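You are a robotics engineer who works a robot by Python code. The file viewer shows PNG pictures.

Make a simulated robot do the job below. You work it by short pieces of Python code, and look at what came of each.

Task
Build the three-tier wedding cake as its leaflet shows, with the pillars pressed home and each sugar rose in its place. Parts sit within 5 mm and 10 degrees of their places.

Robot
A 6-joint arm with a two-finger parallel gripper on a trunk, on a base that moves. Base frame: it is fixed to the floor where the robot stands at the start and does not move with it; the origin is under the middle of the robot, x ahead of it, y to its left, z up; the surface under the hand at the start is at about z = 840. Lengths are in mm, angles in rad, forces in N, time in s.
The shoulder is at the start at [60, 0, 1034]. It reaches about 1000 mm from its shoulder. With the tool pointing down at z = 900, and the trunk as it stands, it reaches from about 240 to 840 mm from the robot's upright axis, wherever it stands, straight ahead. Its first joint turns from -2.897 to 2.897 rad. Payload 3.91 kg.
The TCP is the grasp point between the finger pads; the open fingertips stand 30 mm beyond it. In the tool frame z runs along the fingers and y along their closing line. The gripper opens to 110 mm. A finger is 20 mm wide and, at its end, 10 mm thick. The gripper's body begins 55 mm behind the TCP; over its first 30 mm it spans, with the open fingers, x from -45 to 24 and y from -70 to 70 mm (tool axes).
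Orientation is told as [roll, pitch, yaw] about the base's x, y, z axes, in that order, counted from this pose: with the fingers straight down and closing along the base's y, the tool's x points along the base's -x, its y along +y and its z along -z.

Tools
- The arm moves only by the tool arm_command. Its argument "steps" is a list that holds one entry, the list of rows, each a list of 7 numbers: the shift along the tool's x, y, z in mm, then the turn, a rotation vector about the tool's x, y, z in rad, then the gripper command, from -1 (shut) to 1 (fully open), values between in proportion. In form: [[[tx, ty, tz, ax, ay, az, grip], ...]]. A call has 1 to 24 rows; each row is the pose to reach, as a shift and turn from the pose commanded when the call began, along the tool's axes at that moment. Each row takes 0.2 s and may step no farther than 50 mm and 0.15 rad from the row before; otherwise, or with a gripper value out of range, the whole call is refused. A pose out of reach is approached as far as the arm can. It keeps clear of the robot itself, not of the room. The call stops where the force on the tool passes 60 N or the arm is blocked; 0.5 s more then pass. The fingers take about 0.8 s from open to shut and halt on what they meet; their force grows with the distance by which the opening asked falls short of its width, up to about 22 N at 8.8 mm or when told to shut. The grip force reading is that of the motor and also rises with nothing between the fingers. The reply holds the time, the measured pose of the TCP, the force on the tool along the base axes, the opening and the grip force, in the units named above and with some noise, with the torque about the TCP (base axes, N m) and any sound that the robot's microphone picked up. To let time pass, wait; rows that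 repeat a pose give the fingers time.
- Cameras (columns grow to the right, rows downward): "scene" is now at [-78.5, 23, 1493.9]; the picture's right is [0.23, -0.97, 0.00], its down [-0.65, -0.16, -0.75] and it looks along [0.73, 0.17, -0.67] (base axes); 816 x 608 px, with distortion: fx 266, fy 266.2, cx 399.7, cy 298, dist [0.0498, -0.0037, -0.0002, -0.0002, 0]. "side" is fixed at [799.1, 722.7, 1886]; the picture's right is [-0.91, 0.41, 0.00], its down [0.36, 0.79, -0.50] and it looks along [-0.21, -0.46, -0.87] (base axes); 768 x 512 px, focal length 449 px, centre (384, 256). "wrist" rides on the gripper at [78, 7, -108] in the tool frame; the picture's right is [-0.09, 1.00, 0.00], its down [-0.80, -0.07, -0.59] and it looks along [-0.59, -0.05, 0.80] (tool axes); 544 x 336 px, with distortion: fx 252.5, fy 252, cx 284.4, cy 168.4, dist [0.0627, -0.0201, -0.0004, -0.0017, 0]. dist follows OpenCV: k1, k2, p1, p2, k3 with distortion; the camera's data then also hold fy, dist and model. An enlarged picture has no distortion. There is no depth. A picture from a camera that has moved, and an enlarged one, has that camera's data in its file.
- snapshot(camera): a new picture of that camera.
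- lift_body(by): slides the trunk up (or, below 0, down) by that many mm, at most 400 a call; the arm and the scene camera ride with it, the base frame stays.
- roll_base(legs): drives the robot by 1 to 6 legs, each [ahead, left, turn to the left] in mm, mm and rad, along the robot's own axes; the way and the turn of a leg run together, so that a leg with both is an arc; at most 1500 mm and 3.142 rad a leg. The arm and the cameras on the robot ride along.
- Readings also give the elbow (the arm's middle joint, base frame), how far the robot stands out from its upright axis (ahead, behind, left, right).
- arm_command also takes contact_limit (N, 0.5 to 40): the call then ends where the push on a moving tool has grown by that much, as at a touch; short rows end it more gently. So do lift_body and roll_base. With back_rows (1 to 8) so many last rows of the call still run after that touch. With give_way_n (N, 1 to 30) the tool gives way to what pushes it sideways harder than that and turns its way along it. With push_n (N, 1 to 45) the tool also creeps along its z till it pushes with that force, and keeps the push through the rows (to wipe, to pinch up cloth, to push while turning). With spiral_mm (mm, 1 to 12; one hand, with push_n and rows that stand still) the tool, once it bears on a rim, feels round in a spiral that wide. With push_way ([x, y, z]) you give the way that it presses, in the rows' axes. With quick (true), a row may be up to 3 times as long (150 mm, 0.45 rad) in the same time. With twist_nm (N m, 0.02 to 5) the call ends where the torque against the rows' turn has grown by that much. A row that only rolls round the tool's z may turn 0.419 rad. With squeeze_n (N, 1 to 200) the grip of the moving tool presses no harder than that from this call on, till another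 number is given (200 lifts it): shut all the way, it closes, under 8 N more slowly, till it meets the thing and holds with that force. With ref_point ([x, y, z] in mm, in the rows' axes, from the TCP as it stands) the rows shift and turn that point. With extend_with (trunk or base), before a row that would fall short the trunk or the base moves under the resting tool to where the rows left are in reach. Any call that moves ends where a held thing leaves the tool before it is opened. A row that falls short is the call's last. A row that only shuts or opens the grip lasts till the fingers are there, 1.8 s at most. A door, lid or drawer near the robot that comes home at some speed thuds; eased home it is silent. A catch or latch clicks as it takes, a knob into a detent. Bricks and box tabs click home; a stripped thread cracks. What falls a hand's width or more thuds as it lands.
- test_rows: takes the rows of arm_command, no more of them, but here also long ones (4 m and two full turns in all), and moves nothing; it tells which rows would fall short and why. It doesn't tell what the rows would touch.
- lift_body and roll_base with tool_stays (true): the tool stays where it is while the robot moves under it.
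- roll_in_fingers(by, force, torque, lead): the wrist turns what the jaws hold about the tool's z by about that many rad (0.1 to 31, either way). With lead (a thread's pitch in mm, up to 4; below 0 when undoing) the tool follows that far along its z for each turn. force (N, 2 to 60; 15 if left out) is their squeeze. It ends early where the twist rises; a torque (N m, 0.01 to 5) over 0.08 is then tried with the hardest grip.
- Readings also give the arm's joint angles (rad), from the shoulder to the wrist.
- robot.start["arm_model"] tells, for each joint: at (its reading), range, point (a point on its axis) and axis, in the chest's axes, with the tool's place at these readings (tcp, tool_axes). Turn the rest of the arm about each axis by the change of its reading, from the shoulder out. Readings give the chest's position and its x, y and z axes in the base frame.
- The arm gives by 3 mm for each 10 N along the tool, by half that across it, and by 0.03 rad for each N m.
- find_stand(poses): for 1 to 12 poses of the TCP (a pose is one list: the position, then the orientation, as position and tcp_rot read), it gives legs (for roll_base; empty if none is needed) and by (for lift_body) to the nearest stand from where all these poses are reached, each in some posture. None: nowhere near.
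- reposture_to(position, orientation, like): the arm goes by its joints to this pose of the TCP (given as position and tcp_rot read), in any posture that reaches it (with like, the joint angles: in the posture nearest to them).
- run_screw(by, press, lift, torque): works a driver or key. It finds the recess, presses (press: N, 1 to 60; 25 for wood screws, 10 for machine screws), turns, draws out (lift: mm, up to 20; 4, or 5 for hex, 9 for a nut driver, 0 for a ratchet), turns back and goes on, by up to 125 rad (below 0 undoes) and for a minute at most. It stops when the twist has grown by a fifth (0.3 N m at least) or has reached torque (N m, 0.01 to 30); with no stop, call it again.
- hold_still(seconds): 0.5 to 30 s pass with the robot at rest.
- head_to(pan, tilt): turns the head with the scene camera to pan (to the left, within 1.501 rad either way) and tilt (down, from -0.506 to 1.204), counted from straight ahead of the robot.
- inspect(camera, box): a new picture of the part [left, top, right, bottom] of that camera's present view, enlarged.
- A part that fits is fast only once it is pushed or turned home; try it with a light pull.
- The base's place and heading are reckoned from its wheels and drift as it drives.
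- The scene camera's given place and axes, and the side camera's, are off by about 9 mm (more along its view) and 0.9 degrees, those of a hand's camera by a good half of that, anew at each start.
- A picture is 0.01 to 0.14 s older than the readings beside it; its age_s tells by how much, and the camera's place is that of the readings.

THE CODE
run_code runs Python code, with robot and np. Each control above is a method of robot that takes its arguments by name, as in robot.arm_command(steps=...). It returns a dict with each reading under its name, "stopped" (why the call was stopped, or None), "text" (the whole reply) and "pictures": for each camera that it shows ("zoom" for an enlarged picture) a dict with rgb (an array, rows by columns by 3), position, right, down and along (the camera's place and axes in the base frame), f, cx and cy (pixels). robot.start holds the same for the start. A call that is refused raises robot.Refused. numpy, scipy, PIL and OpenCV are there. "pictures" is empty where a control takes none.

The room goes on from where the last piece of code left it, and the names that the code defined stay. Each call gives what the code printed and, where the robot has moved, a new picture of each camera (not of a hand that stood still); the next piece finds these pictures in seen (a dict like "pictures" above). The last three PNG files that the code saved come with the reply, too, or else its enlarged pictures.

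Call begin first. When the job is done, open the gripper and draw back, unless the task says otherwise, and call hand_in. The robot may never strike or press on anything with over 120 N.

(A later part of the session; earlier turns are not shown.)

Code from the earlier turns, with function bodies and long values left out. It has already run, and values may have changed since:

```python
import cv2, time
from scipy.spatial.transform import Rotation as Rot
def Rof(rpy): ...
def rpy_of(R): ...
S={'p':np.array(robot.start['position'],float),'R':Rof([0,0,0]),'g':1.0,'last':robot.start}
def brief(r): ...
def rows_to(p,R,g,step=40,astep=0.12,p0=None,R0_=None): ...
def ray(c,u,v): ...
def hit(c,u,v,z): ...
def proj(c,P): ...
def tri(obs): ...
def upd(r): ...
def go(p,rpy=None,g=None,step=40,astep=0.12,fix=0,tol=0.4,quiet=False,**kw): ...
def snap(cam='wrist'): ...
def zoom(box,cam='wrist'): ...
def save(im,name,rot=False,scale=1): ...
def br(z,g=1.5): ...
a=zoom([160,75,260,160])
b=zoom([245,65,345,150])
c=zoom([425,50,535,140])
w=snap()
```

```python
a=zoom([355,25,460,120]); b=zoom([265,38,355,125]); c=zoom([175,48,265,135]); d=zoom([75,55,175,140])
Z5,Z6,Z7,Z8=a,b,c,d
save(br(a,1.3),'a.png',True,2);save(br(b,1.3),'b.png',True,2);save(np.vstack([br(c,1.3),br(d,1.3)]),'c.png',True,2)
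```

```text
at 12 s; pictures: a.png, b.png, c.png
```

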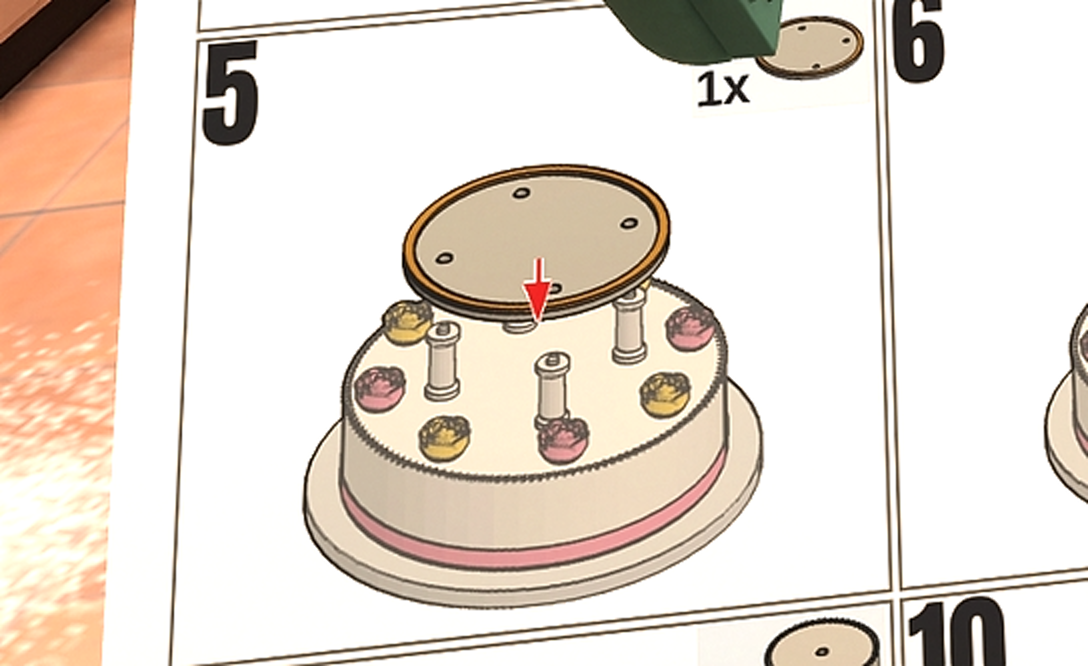

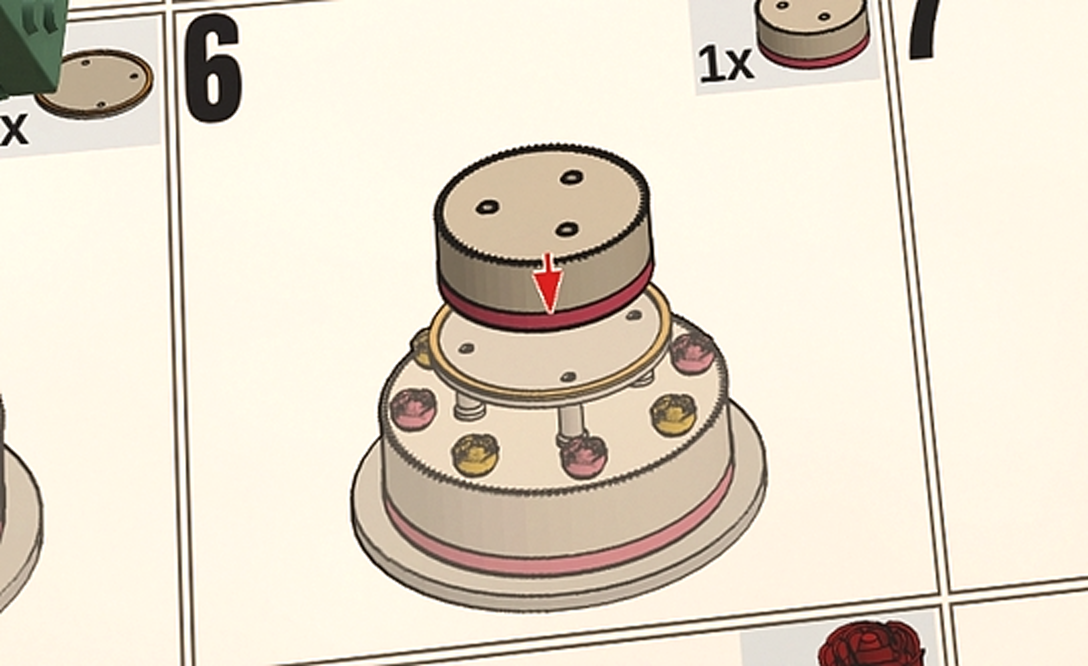

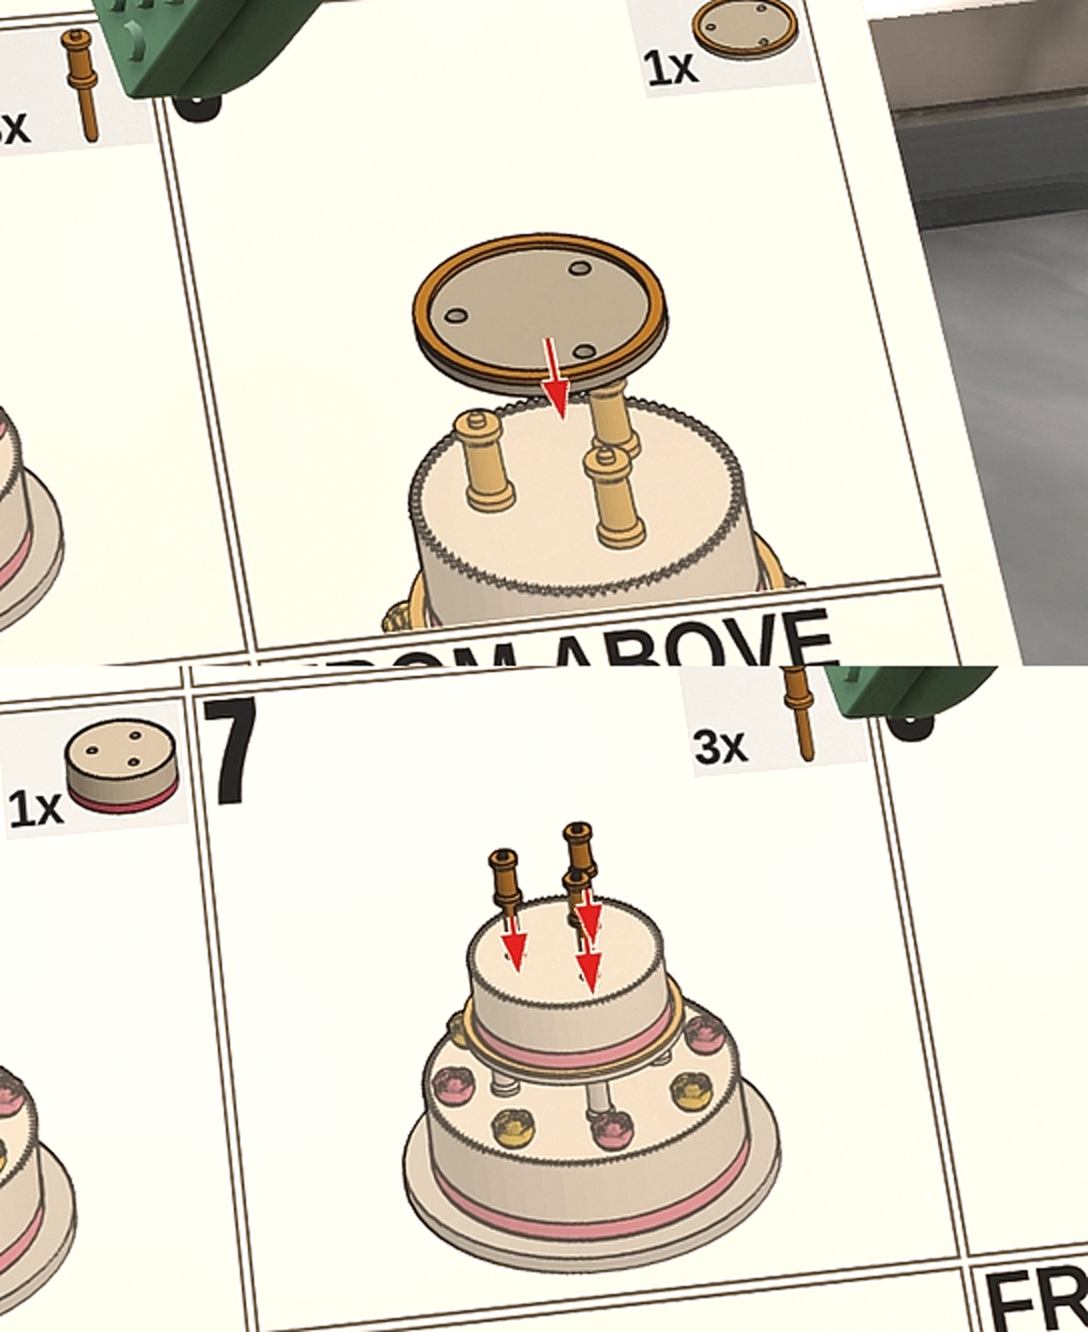

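```python
V=[]
def view(name=None,box=None):
    r=robot.snapshot(camera='wrist') if box is None else robot.inspect(camera='wrist',box=[int(round(b)) for b in box])
    c=dict(r['pictures']['wrist' if box is None else 'zoom'])
    c['p']=S['p'].copy(); c['R']=S['R'].copy(); c['name']=name
    if 'position' in r: c['rp']=r['position']
    return c
go([480,540,1130],[0,0,0],1)
go([460,520,1050],[0,0.25,0],1)
r=robot.snapshot(camera='wrist'); print(r['text']); print(r.keys())
w=view(); print(w['R'].T@(w['position']-w['p']), w['R'].T@w['along'])
save(w,'w.png',True,2)
```

```text
t 13.4 pos [482.0, 540.5, 1129.9] rot [-0.002, -0.001, 0.006] F [-0.3, -0.6, -0.8] T [0.02, -0.01, 0.0] w 110.1 gf 0.1 stop None
t 14.4 pos [459.4, 519.2, 1049.9] rot [-0.001, 0.248, -0.002] F [-0.4, -0.5, 0.7] T [-0.03, 0.0, -0.06] w 110.1 gf 0.1 stop None
taken
dict_keys(['stopped', 'text', 'taken', 'pictures'])
[  77.28011044    6.99397383 -110.41534704] [-0.59199707 -0.05364298  0.80413988]
at 14 s; pictures: scene, wrist, side, w.png
```

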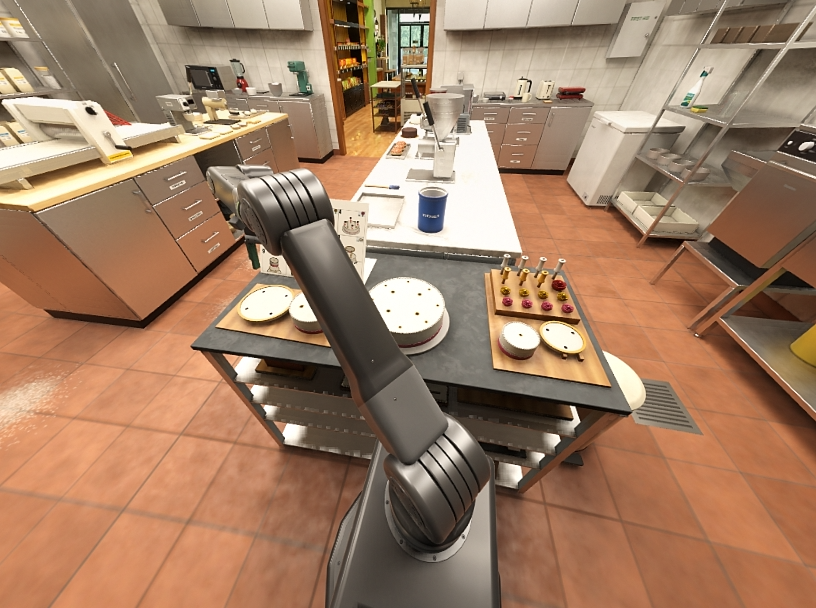

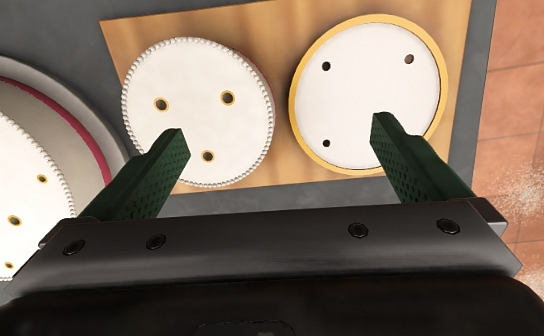

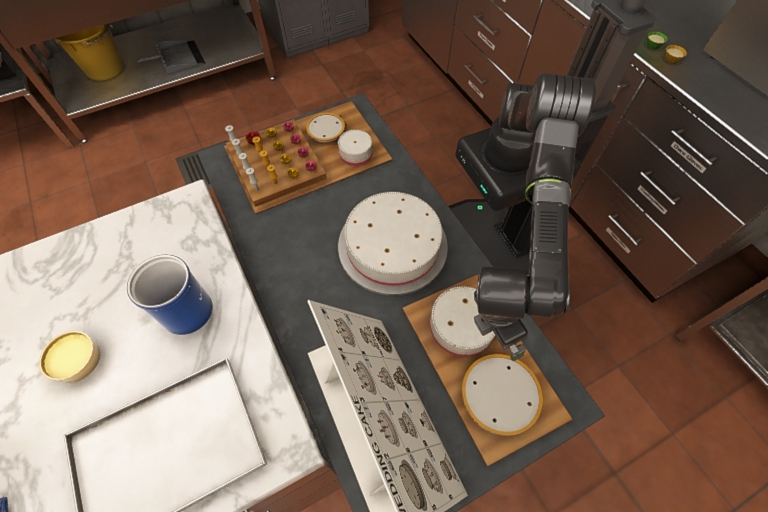

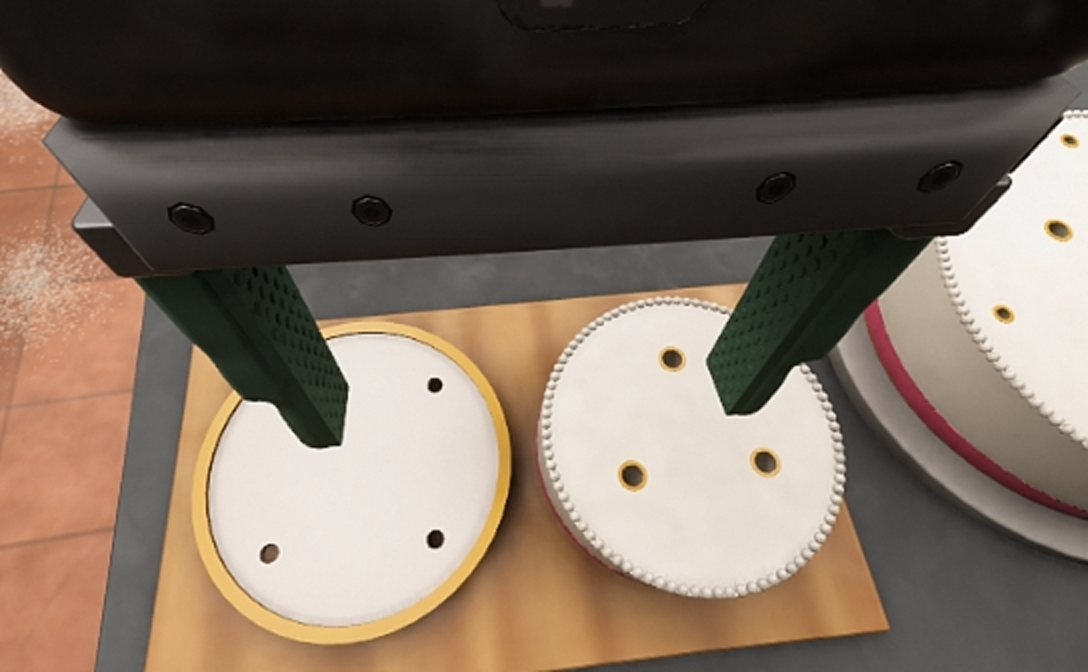

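```python
V.append(w)
for n,(u,v),z in [('h1',(161,105),920),('h2',(228,98),920),('h3',(207,157),920),('edgeL',(121,103),920),('edgeR',(274,115),920),('p1',(326,66),875),('p2',(409,59),875),('p3',(326,143),875),('pL',(288,103),875),('pR',(448,82),875)]:
    print(n,hit(w,u,v,z).round(1))
go([450,150,1100],[0,0,0],1)
go([420,-100,1100],[0,0,0],1)
a=zoom([210,275,365,355],'scene'); b=zoom([400,265,590,455],'side')
```

```text
h1 [438.8 395.5 920. ]
h2 [437.  462.5 920. ]
h3 [496.1 429.2 920. ]
edgeL [434.2 357.4 920. ]
edgeR [457.  505.8 920. ]
p1 [417.1 564.3 875. ]
p2 [418.9 651.7 875. ]
p3 [504.3 562.4 875. ]
pL [452.6 519.8 875. ]
pR [446.3 695.3 875. ]
t 17.4 pos [447.7, 149.7, 1100.8] rot [-0.001, 0.002, -0.004] F [0.2, 0.1, 0.9] T [-0.01, -0.02, 0.03] w 110.1 gf 0.0 stop None
t 19.4 pos [421.0, -99.0, 1099.1] rot [0.001, 0.002, -0.004] F [0.2, -0.1, -0.2] T [-0.02, 0.0, 0.02] w 110.1 gf 0.1 stop None
at 19 s; pictures: scene, wrist, side, 041_zoom.png, 042_zoom.png
```

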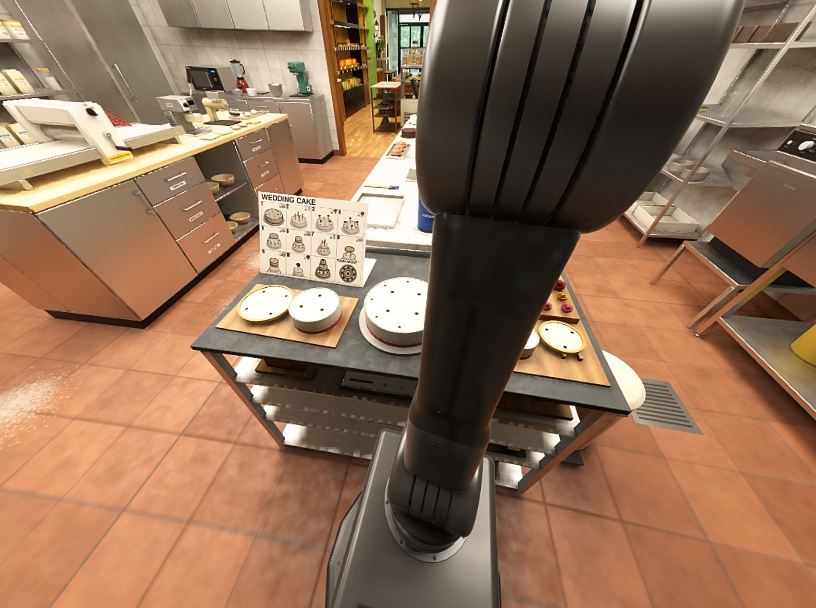

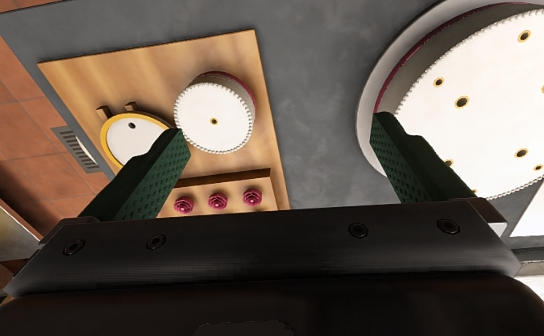

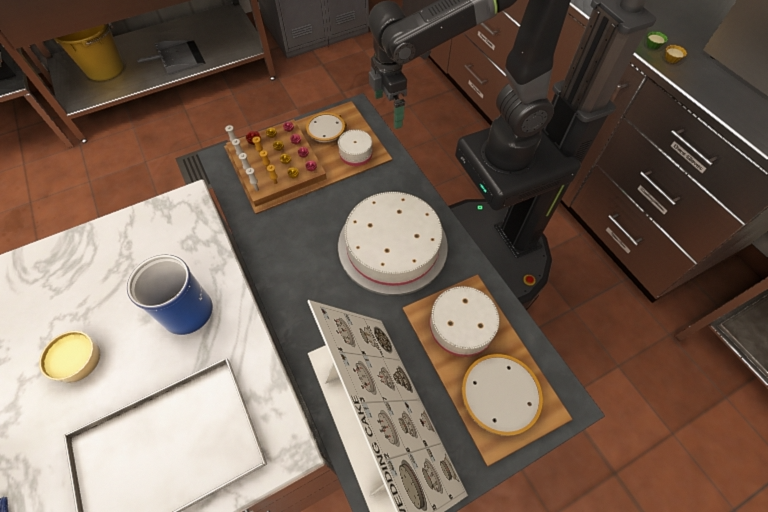

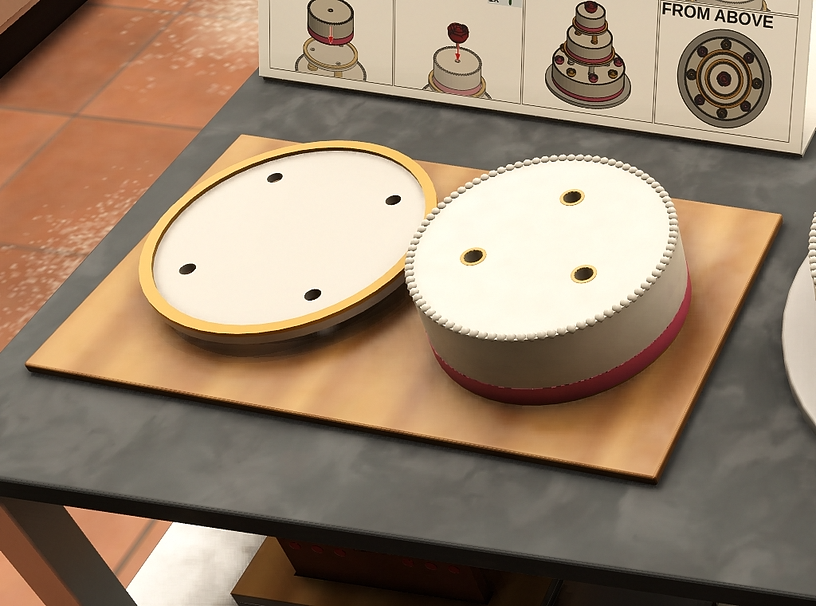

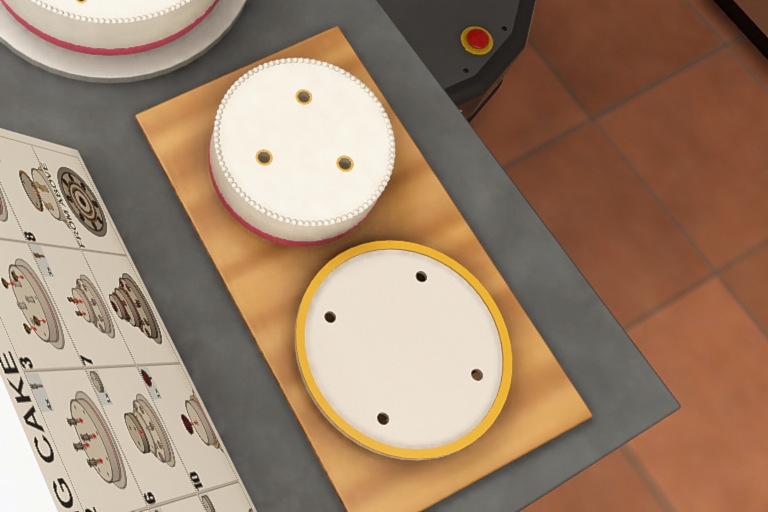

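```python
go([400,300,1100],[0,0,0],1)
print(robot.test_rows(steps=[rows_to([330,520,1050],Rof([0,-0.6,0.0]),1,step=4000,astep=7)+rows_to([290,520,925],Rof([0,-0.85,0.0]),1,step=4000,astep=7)])['text'])
go([330,520,1050],[0,-0.6,0],1)
go([290,520,925],[0,-0.85,0],1)
print(S['last']['text'])
w=view(); V.append(w); save(w,'w.png',True,2)
```

```text
t 22.0 pos [398.8, 300.8, 1099.2] rot [0.003, -0.005, 0.006] F [-0.1, 0.0, -0.9] T [0.04, -0.01, -0.01] w 110.1 gf 0.1 stop None
every row is in reach
t 23.7 pos [327.5, 520.1, 1049.8] rot [0.001, -0.599, -0.005] F [0.7, 0.3, 0.5] T [-0.01, 0.0, 0.02] w 110.1 gf 0.0 stop None
t 25.1 pos [292.0, 519.9, 925.6] rot [-0.01, -0.846, 0.009] F [-0.4, -0.3, -0.8] T [0.01, 0.01, 0.01] w 110.1 gf 0.1 stop None
clock: 25.1
position: [292.0, 519.9, 925.6]
tcp_rot: [-0.01, -0.846, 0.009]
force: [-0.4, -0.3, -0.8]
wrist_torque: [0.01, 0.01, 0.01]
gripper_width: 110.1
grip_force: 0.1
joint angles: [-1.473, 0.883, 0.0, 1.616, -1.145, 0.96, 2.321]
elbow: [89.5, 298.3, 1345.8]
joints allow a turn about the tool's z of: [0.698, -5.236]
trunk travel left (down, up): [-449.0, 91.0]
robot x, y, heading: [-2.0, 1.8, 0.005]
stands out: [321.0, 280.0, 590.0, 280.0]
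chest position: [-0.7, 2.4, 1034.2]
chest axes: [[1.0, 0.0, 0.0002], [0.0, 1.0, -0.0019], [-0.0002, 0.0019, 1.0]]
head pan, tilt: [0.236, 0.728]
at 25 s; pictures: scene, wrist, side, w.png
```

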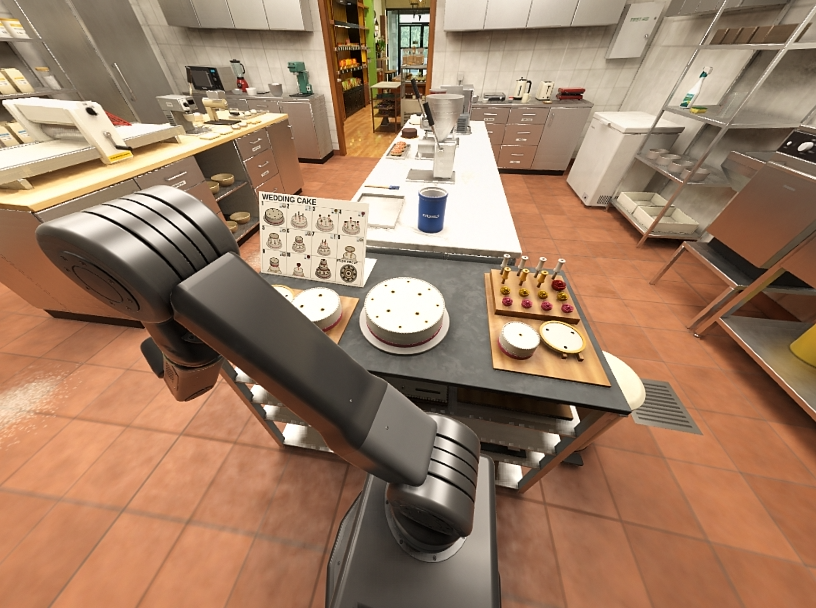

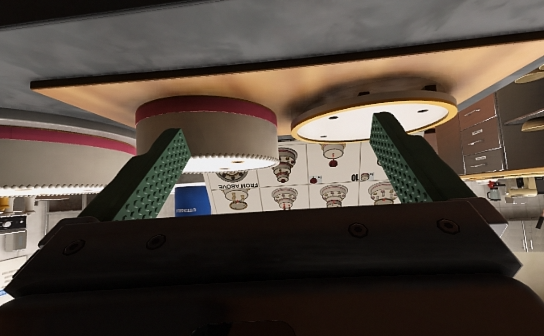

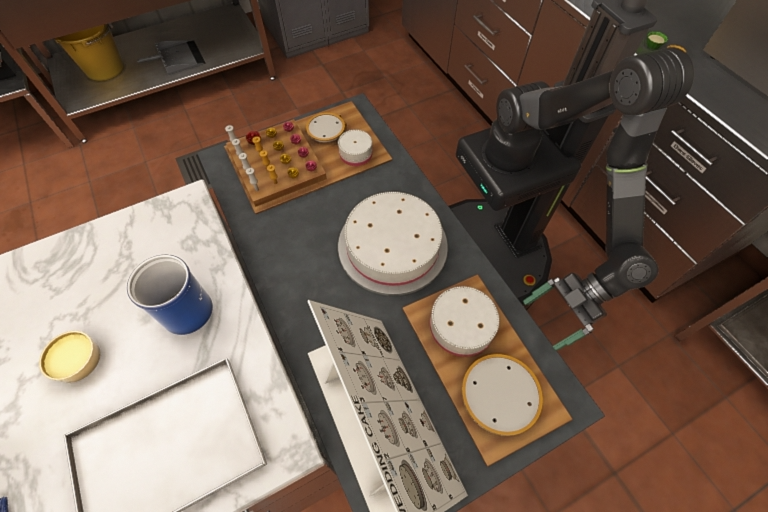

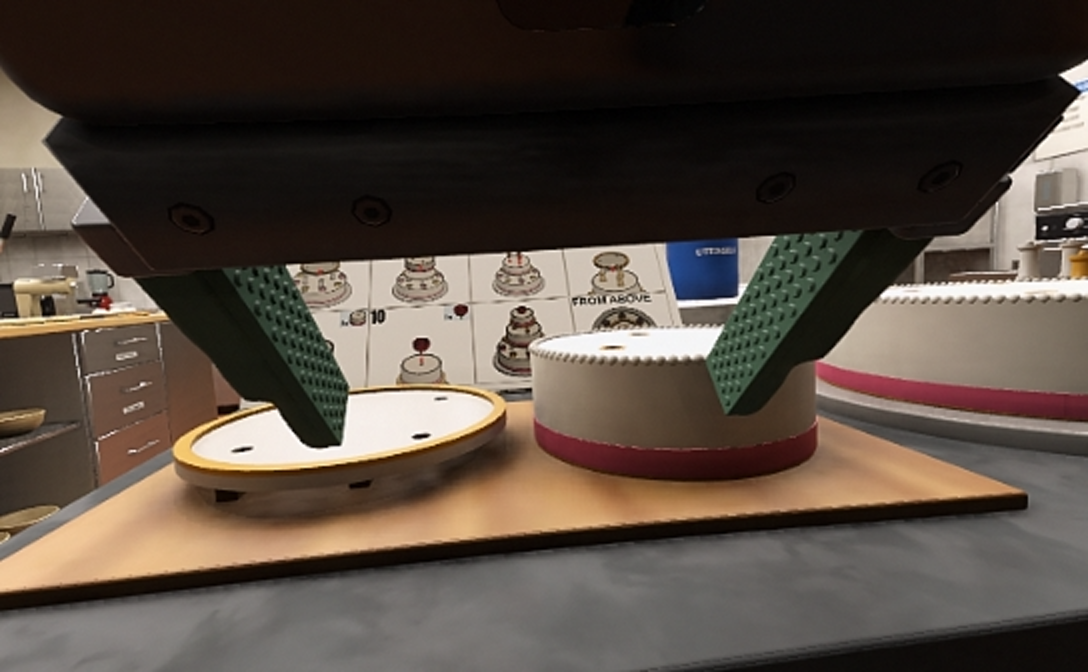

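```python
z=zoom([280,70,470,150]); save(br(z),'a.png',True,2)
go([330,520,1050],[0,-0.6,0],1,quiet=True)
go([420,300,1080],[0,0,0],1,quiet=True)
def settle(t=0.5):
    return upd(robot.hold_still(seconds=t))
CV=[]
poses=[([500,160,1060],[0,0.15,0]),([480,170,1000],[0,0.1,0.0]),([520,110,1040],[0,0.1,0.0]),([450,200,1040],[0,-0.1,0])]
for p,o in poses:
    go(p,o,1,quiet=True); r=settle(); w=view(); w['r']=r; CV.append(w)
    print(r['position'],r['tcp_rot'],(w['R'].T@(w['position']-w['p'])).round(1),(w['R'].T@w['along']).round(4),(w['R'].T@w['right']).round(4))
save(np.vstack([np.hstack([CV[0]['rgb'],CV[1]['rgb']]),np.hstack([CV[2]['rgb'],CV[3]['rgb']])]),'w.png')
```

```text
[498.1, 158.4, 1060.9] [-0.001, 0.149, -0.005] [  74.9    6.1 -108.8] [-0.5918 -0.05    0.8046] [-0.0872  0.9962 -0.0022]
[480.6, 168.5, 999.1] [0.001, 0.105, 0.001] [  75.5    6.3 -108.1] [-0.5922 -0.0524  0.8041] [-8.810e-02  9.961e-01  1.000e-04]
[521.1, 111.1, 1040.2] [0.001, 0.097, 0.002] [  77.5    4.6 -109.8] [-0.5926 -0.0517  0.8038] [-0.0894  0.9959 -0.0019]
[449.0, 197.3, 1039.7] [-0.003, -0.104, -0.001] [  76.6    5.7 -108.9] [-0.5933 -0.0534  0.8033] [-0.088   0.9961  0.0013]
at 35 s; pictures: scene, wrist, side, a.png, w.png
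```

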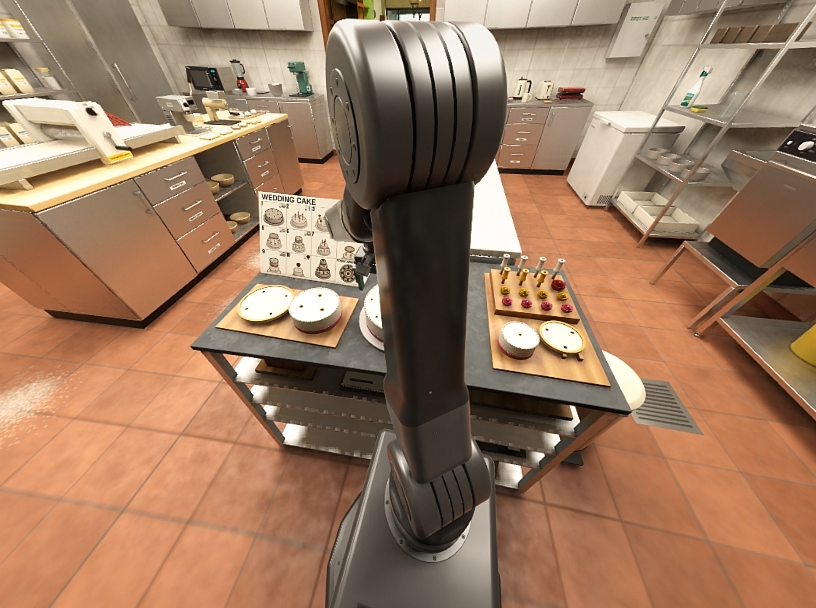

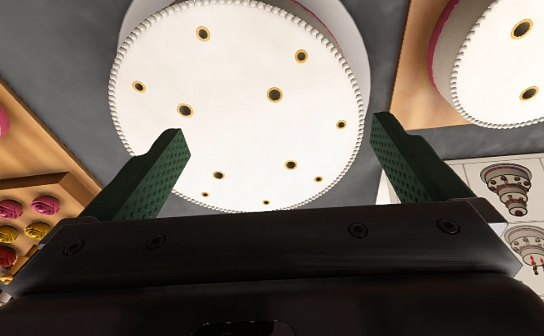

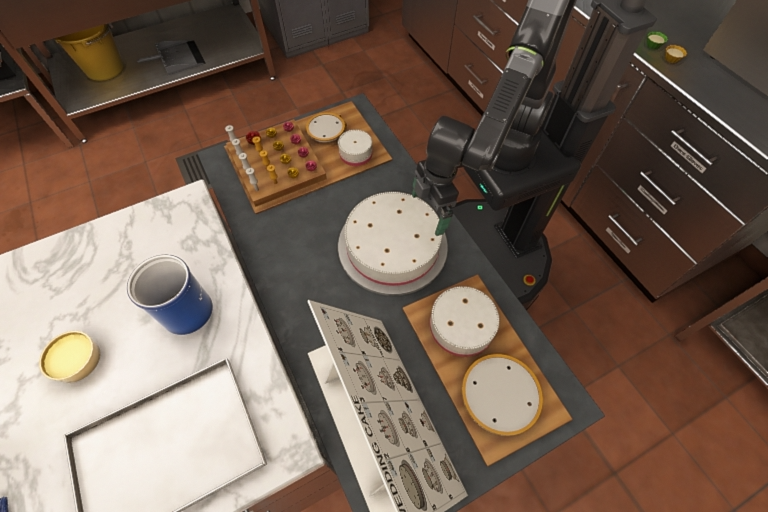

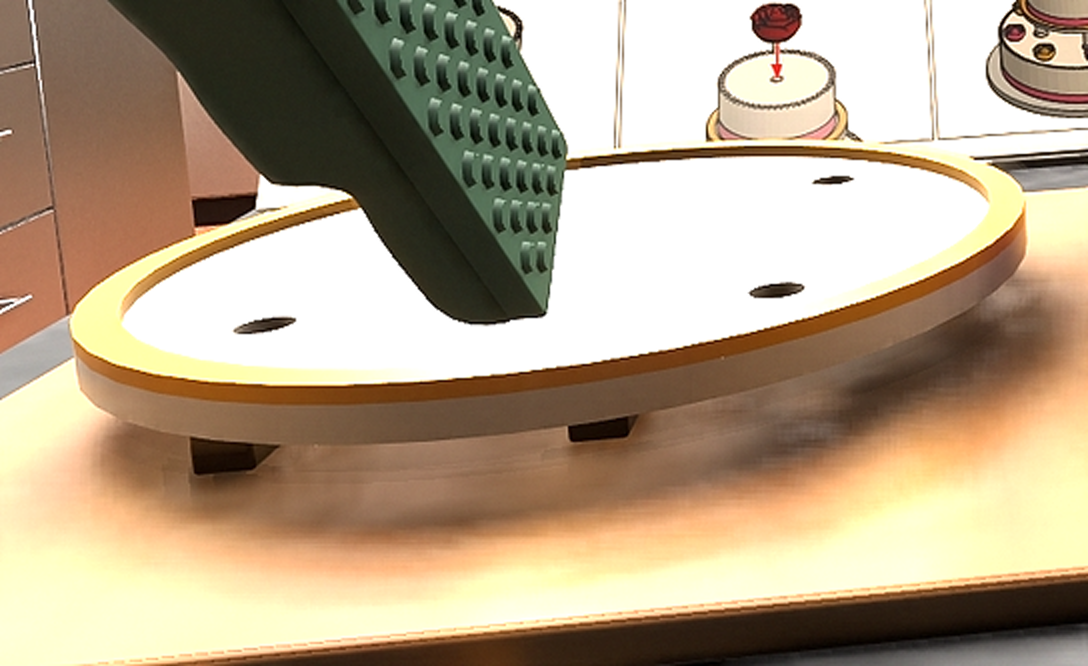

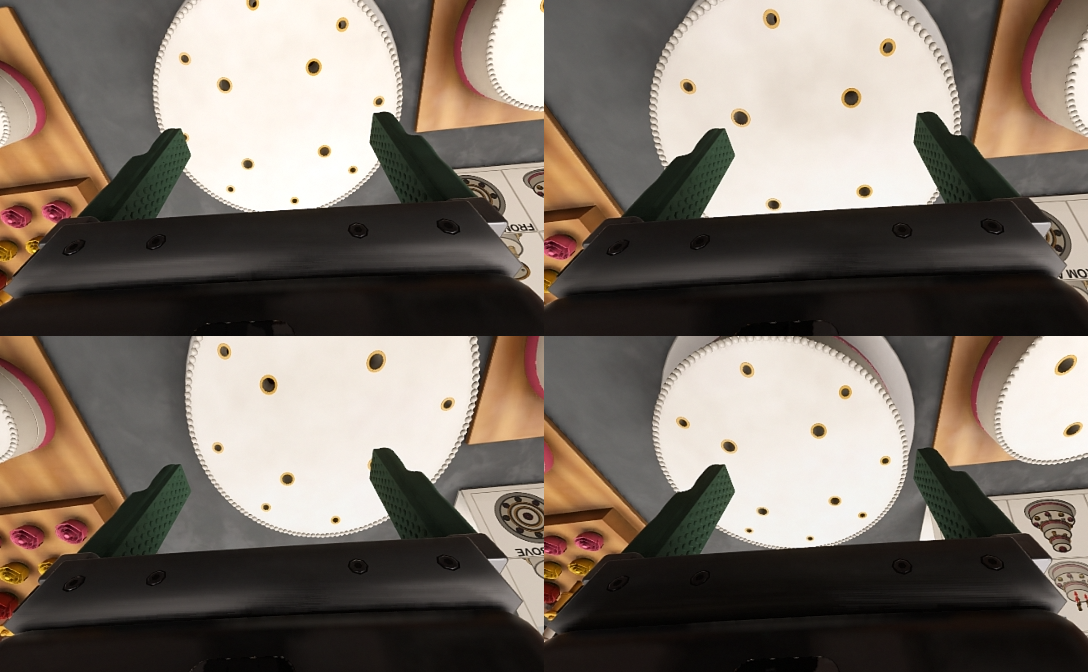

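```python
poses=[([490,140,1040],[0,0.1,0.7]),([510,130,1030],[0,0.05,1.4]),([500,130,1010],[0,0,2.0]),([490,160,1040],[0,0,0.6]),([490,180,1030],[0,0.1,-0.7]),([510,190,1030],[0,0.05,-1.4]),([480,170,1080],[0,0,-0.5]),([470,160,1000],[0,0,0])]
for p,o in poses:
    go(p,o,1,quiet=True); r=settle(); w=view(); w['r']=r; CV.append(w)
    print(r['position'],r['tcp_rot'],(w['R'].T@(w['position']-w['p'])).round(1),(w['R'].T@w['along']).round(4),r['joint angles'])
save(np.vstack([np.hstack([CV[i]['rgb'],CV[i+1]['rgb']]) for i in (4,6,8,10)]),'w.png')
```

```text
[490.4, 142.5, 1040.4] [0.003, 0.099, 0.694] [  78.6    6.5 -111. ] [-0.5916 -0.0517  0.8045] [-0.473, 0.489, 0.0, 1.503, -0.019, 1.246, -0.213]
[508.9, 130.1, 1029.0] [0.0, 0.054, 1.406] [  79.1    5.4 -109.3] [-0.5918 -0.0548  0.8042] [-0.442, 0.503, 0.0, 1.52, -0.051, 1.148, -0.944]
[500.7, 131.3, 1010.7] [-0.007, -0.001, 1.997] [  80.6    5.7 -109.1] [-0.5922 -0.0507  0.8042] [-0.431, 0.501, 0.0, 1.576, 0.0, 1.059, -1.566]
[490.6, 159.8, 1040.7] [0.0, 0.004, 0.603] [  77.8    6.9 -108.5] [-0.5942 -0.0509  0.8028] [-0.501, 0.463, 0.0, 1.538, 0.0, 1.143, -0.103]
[489.7, 181.0, 1028.8] [-0.005, 0.103, -0.702] [  75.1    5.3 -108.1] [-0.592  -0.0526  0.8043] [-0.496, 0.51, 0.0, 1.485, 0.101, 1.189, 1.157]
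[510.5, 189.6, 1030.4] [0.001, 0.052, -1.4] [  75.9    5.5 -110.7] [-0.5914 -0.0514  0.8047] [-0.51, 0.524, 0.0, 1.463, 0.054, 1.136, 1.888]
[479.5, 169.3, 1080.6] [0.0, -0.004, -0.501] [  76.5    5.  -109.5] [-0.5918 -0.0511  0.8044] [-0.529, 0.4, 0.0, 1.499, -0.003, 1.241, 1.031]
[469.7, 160.9, 1000.4] [0.003, 0.004, 0.002] [  77.5    4.6 -107.5] [-0.5932 -0.0545  0.8032] [-0.52, 0.482, 0.0, 1.646, 0.005, 1.014, 0.517]
at 54 s; pictures: scene, wrist, side, w.png
```

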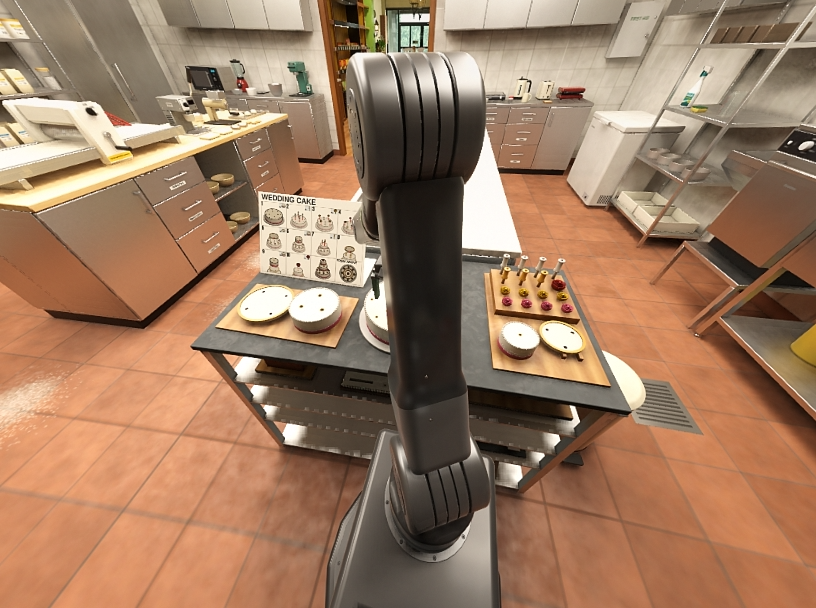

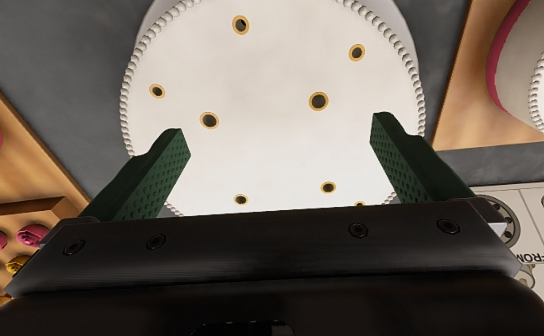

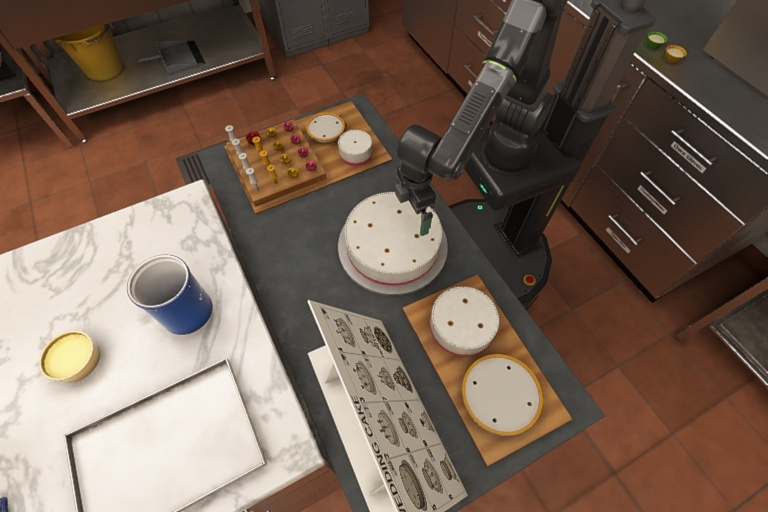

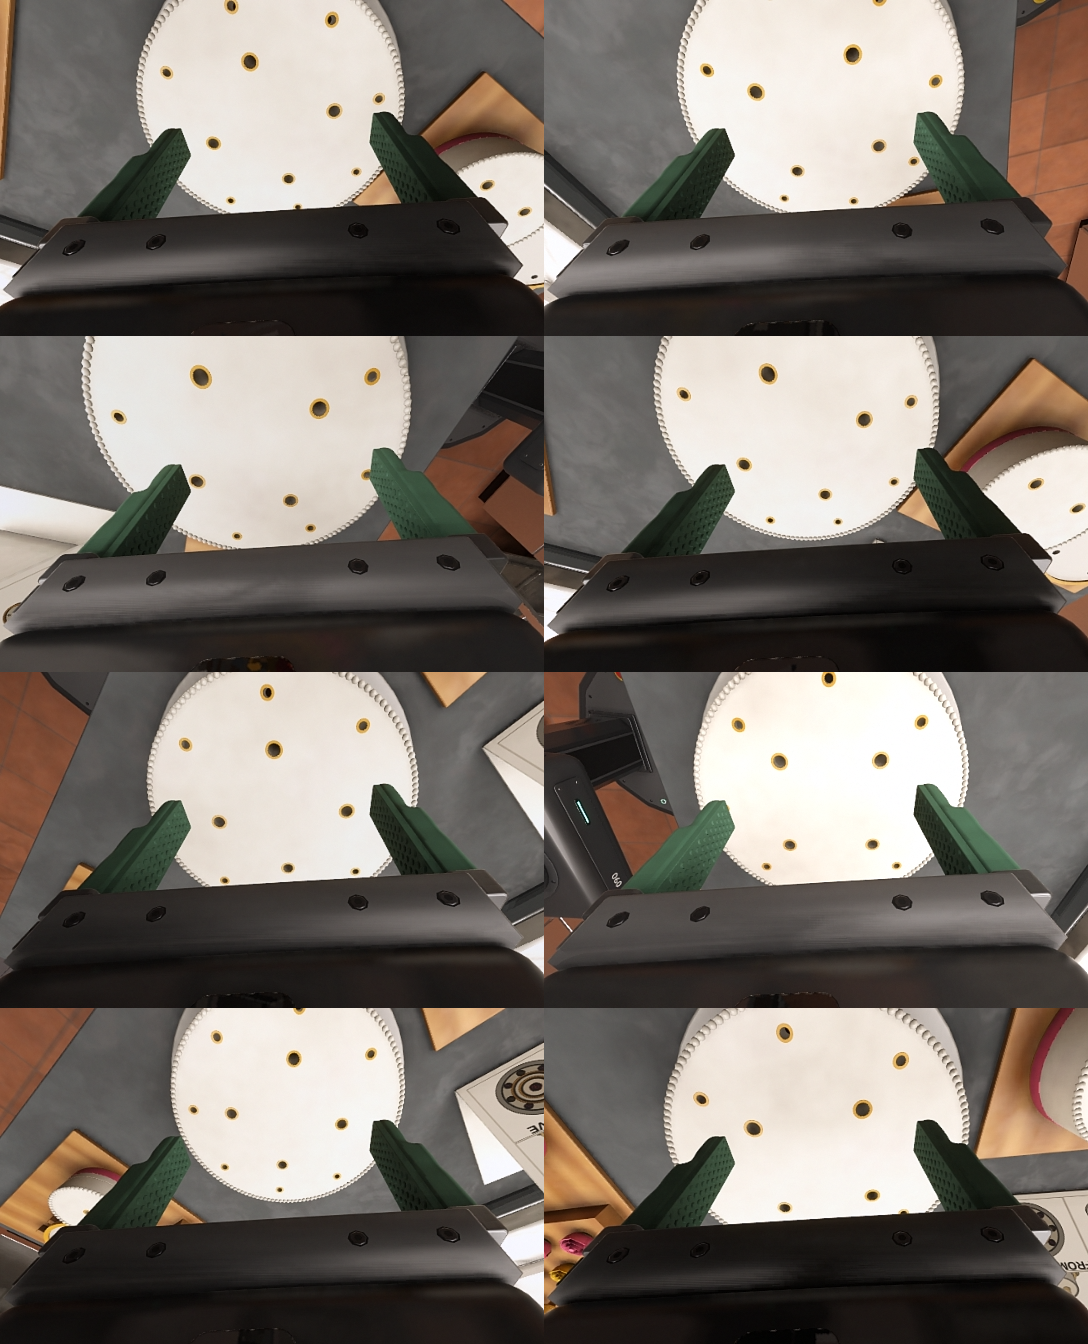

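```python
from scipy import ndimage as ndi
from scipy.optimize import least_squares
def rings(c,amin=15,amax=900):
    im=c['rgb'].astype(float); B=im[...,2]
    k=int(max(15,2.2*np.sqrt(amax)))
    bg=cv2.morphologyEx(B,cv2.MORPH_CLOSE,np.ones((31,31)))
    m=ndi.binary_fill_holes(B<0.72*bg)
    lab,n=ndi.label(m); out=[]
    for i,s in enumerate(ndi.find_objects(lab)):
        mm=lab==i+1; a=mm.sum()
        if a<amin or a>amax: continue
        if s[0].start<2 or s[1].start<2 or s[0].stop>B.shape[0]-2 or s[1].stop>B.shape[1]-2: continue
        d2=ndi.binary_dilation(mm,iterations=2); ring=ndi.binary_dilation(mm,iterations=4)&~d2
        b=np.median(B[ring])
        if b<150 or np.percentile(B[ring],5)<0.85*b: continue
        if (im[...,0][mm]-B[mm]).max()<45: continue
        wgt=np.clip((b-B)/(0.45*b),0,1)*d2
        wgt[ndi.binary_erosion(mm)]=1
        wgt[wgt<0.12]=0
        yy,xx=np.indices(B.shape)
        out.append(((wgt*xx).sum()/wgt.sum(),(wgt*yy).sum()/wgt.sum(),a))
    return out
for w in CV:
    w['rings']=rings(w)
    print([tuple(hit(w,u,v,925)[:2].round(0)) for u,v,a in w['rings']].__repr__().replace('np.float64',''))
```

```text
[((438.0), (212.0)), ((453.0), (69.0)), ((470.0), (186.0)), ((478.0), (100.0)), ((507.0), (249.0)), ((556.0), (195.0)), ((565.0), (108.0)), ((582.0), (227.0)), ((596.0), (83.0)), ((619.0), (157.0))]
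[((414.0), (137.0)), ((437.0), (211.0)), ((451.0), (69.0)), ((468.0), (185.0)), ((476.0), (100.0)), ((554.0), (194.0)), ((562.0), (108.0))]
[((451.0), (68.0)), ((468.0), (185.0)), ((477.0), (99.0)), ((506.0), (248.0)), ((525.0), (45.0)), ((563.0), (107.0)), ((594.0), (81.0)), ((617.0), (156.0))]
[((433.0), (376.0)), ((413.0), (137.0)), ((435.0), (211.0)), ((449.0), (69.0)), ((488.0), (410.0)), ((466.0), (186.0)), ((475.0), (100.0)), ((504.0), (248.0)), ((552.0), (194.0)), ((561.0), (109.0)), ((578.0), (226.0)), ((592.0), (83.0)), ((615.0), (157.0))]
[((417.0), (135.0)), ((479.0), (98.0)), ((528.0), (44.0)), ((439.0), (210.0)), ((471.0), (184.0)), ((566.0), (106.0)), ((509.0), (248.0)), ((558.0), (193.0)), ((441.0), (374.0)), ((621.0), (155.0)), ((439.0), (441.0))]
[((484.0), (97.0)), ((600.0), (80.0)), ((422.0), (135.0)), ((569.0), (106.0)), ((475.0), (184.0)), ((561.0), (192.0)), ((587.0), (223.0)), ((513.0), (246.0))]
[((572.0), (107.0)), ((461.0), (68.0)), ((486.0), (99.0)), ((625.0), (156.0)), ((478.0), (185.0)), ((446.0), (211.0)), ((515.0), (247.0))]
[((479.0), (98.0)), ((528.0), (45.0)), ((439.0), (210.0)), ((470.0), (184.0)), ((565.0), (107.0)), ((508.0), (247.0)), ((440.0), (373.0)), ((557.0), (193.0)), ((438.0), (438.0)), ((619.0), (156.0)), ((583.0), (225.0))]
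[((435.0), (214.0)), ((503.0), (250.0)), ((413.0), (140.0)), ((466.0), (188.0)), ((552.0), (196.0)), ((475.0), (103.0)), ((560.0), (110.0))]
[((578.0), (232.0)), ((435.0), (218.0)), ((552.0), (201.0)), ((466.0), (192.0)), ((475.0), (106.0)), ((561.0), (114.0)), ((593.0), (88.0)), ((449.0), (74.0))]
[((412.0), (139.0)), ((503.0), (250.0)), ((466.0), (188.0)), ((449.0), (70.0)), ((474.0), (101.0)), ((553.0), (196.0)), ((561.0), (109.0)), ((523.0), (47.0)), ((616.0), (159.0)), ((593.0), (84.0))]
[((413.0), (136.0)), ((435.0), (210.0)), ((449.0), (68.0)), ((466.0), (184.0)), ((475.0), (99.0)), ((552.0), (193.0)), ((561.0), (107.0))]
at 54 s; pictures: none, as the robot has not moved
```

```python
def holes_model(q):
    cx,cy,cz,th,r1,r2=q
    P=[[cx+r1*np.cos(th+k*np.pi/2),cy+r1*np.sin(th+k*np.pi/2),cz] for k in range(4)]
    P+=[[cx+r2*np.cos(th+k*np.pi/4),cy+r2*np.sin(th+k*np.pi/4),cz] for k in range(8)]
    return np.array(P)
q0=[515,147,925,np.arctan2(194-147,555-515),62,103]
H0=holes_model(q0)
for w in CV:
    ob=[]
    for u,v,a in w['rings']:
        P=hit(w,u,v,925); d=np.linalg.norm(H0-P,axis=1)
        if d.min()<15: ob.append((d.argmin(),u,v))
    w['ob']=ob
def axes(c):
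    M=np.stack([c['right'],c['down'],c['along']],1); U,_,Vt=np.linalg.svd(M); return U@Vt
Mn=Rot.from_matrix([w['R'].T@axes(w) for w in CV]).mean().as_matrix(); tn=np.array([78,7,-108.])
def cam1(w,x):
    A=axes(w); c=dict(w); c['position']=w['position']+A@Mn.T@x[:3]; A=A@Rot.from_rotvec(x[3:6]).as_matrix()
    c['right'],c['down'],c['along']=A.T; return c
def cam2(w,x):
    c=dict(w); c['position']=w['p']+w['R']@(tn+x[:3]); A=w['R']@Mn@Rot.from_rotvec(x[3:6]).as_matrix()
    c['right'],c['down'],c['along']=A.T; return c
def res(x,cam):
    H=holes_model(x[6:12]); o=[]
    for w in CV:
        ob=np.array(w['ob']); o.append((proj(cam(w,x),H[ob[:,0].astype(int)])-ob[:,1:]).ravel())
    return np.concatenate(o)
np.set_printoptions(suppress=True,precision=4,linewidth=160)
sol={}
for cam in (cam1,cam2):
    s=least_squares(res,np.r_[np.zeros(6),q0],args=(cam,),x_scale=[1,1,1,.005,.005,.005,1,1,1,.01,1,1])
    sol[cam.__name__]=s.x
    print(cam.__name__,s.x,np.sqrt(np.mean(s.fun**2)))
    print(' sd',np.sqrt(np.diag(np.linalg.inv(s.jac.T@s.jac)))*np.sqrt(np.mean(s.fun**2)))
    H=holes_model(s.x[6:12])
    for w in CV:
        c=cam(w,s.x); e=np.array([hit(c,u,v,H[0,2])-H[i] for i,u,v in w['ob']]); print('  ',e.mean(0)[:2].round(2),e.std(0)[:2].round(2))
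```

```text
cam1 [ -5.8006   6.627    6.7883   0.0096  -0.0115  -0.001  519.2307 150.0412 914.3438   0.8799  61.929  102.8476] 0.6316069540405763
 sd [0.5244 0.5521 1.1052 0.0017 0.0024 0.0024 0.088  0.0893 0.9634 0.0028 0.1774 0.2497]
   [0.63 0.87] [0.14 0.09]
   [0.31 0.37] [0.16 0.13]
   [-0.19  0.39] [0.1  0.12]
   [ 0.5  -0.08] [0.21 0.14]
   [-0.36  0.27] [0.51 0.42]
   [ 0.27 -0.81] [0.19 0.35]
   [ 0.37 -0.93] [0.16 0.12]
   [0.15 0.94] [0.23 0.09]
   [-0.51 -0.33] [0.48 0.3 ]
   [-1.08 -0.15] [0.2  0.22]
   [-0.57 -0.48] [0.15 0.19]
   [-0.14 -0.48] [0.3  0.16]
cam2 [ -4.8341   3.1951   0.1229   0.0044   0.0026  -0.0081 518.6637 151.5059 921.0578   0.8919  61.7607 102.5629] 0.5730101879168068
 sd [0.4738 0.5021 1.0189 0.0016 0.0022 0.0022 0.0796 0.0807 0.8948 0.0026 0.16   0.225 ]
   [ 0.17 -0.34] [0.28 0.22]
   [-0.2  -0.84] [0.26 0.25]
   [-0.05  0.35] [0.19 0.18]
   [-0.52  0.47] [0.11 0.1 ]
   [ 0.74 -0.21] [0.08 0.13]
   [-0.88 -0.16] [0.31 0.26]
   [-0.56  0.26] [0.22 0.04]
   [ 0.98 -0.83] [0.22 0.19]
   [-0.05  0.35] [0.1 0.1]
   [0.42 0.57] [0.19 0.15]
   [ 0.03 -0.04] [0.27 0.15]
   [0.46 0.42] [0.22 0.19]
at 54 s; pictures: none, as the robot has not moved
```

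```python
def grip(g,n=1,**kw):
    S['g']=g; r=upd(robot.arm_command(steps=[[[0,0,0,0,0,0,g]]*n],**kw)); return r
def gw(w): return float(np.clip(w/55.-1,-1,1))
go([505,150,1000],[0,0,0],1,quiet=True)
FV={}
for wd in (110,60,20,0):
    r=grip(gw(wd)); r=settle(); FV[wd]=(r['gripper_width'],view(box=[160,90,400,230]),view())
    print(r['gripper_width'],r['grip_force'],FV[wd][1]['rgb'].shape,FV[wd][1]['f'],FV[wd][1]['cx'],FV[wd][1]['cy'])
zc=view(box=[235,100,325,156]); print(zc['f'],zc['cx'],zc['cy'])
save(np.vstack([br(FV[110][1]),br(FV[60][1])]),'a.png',False,2); save(np.vstack([br(FV[20][1]),br(FV[0][1])]),'b.png',False,2); save(br(zc,2),'c.png',False,2)
```

```text
110.1 0.1 (333, 544, 3) 579.9 281.0 185.3
60.4 0.1 (333, 544, 3) 579.9 281.0 185.3
20.0 0.0 (333, 544, 3) 579.9 281.0 185.3
0.0 17.0 (333, 544, 3) 579.9 281.0 185.3
1507.3 297.7 406.8
at 60 s; pictures: scene, wrist, side, a.png, b.png, c.png
```

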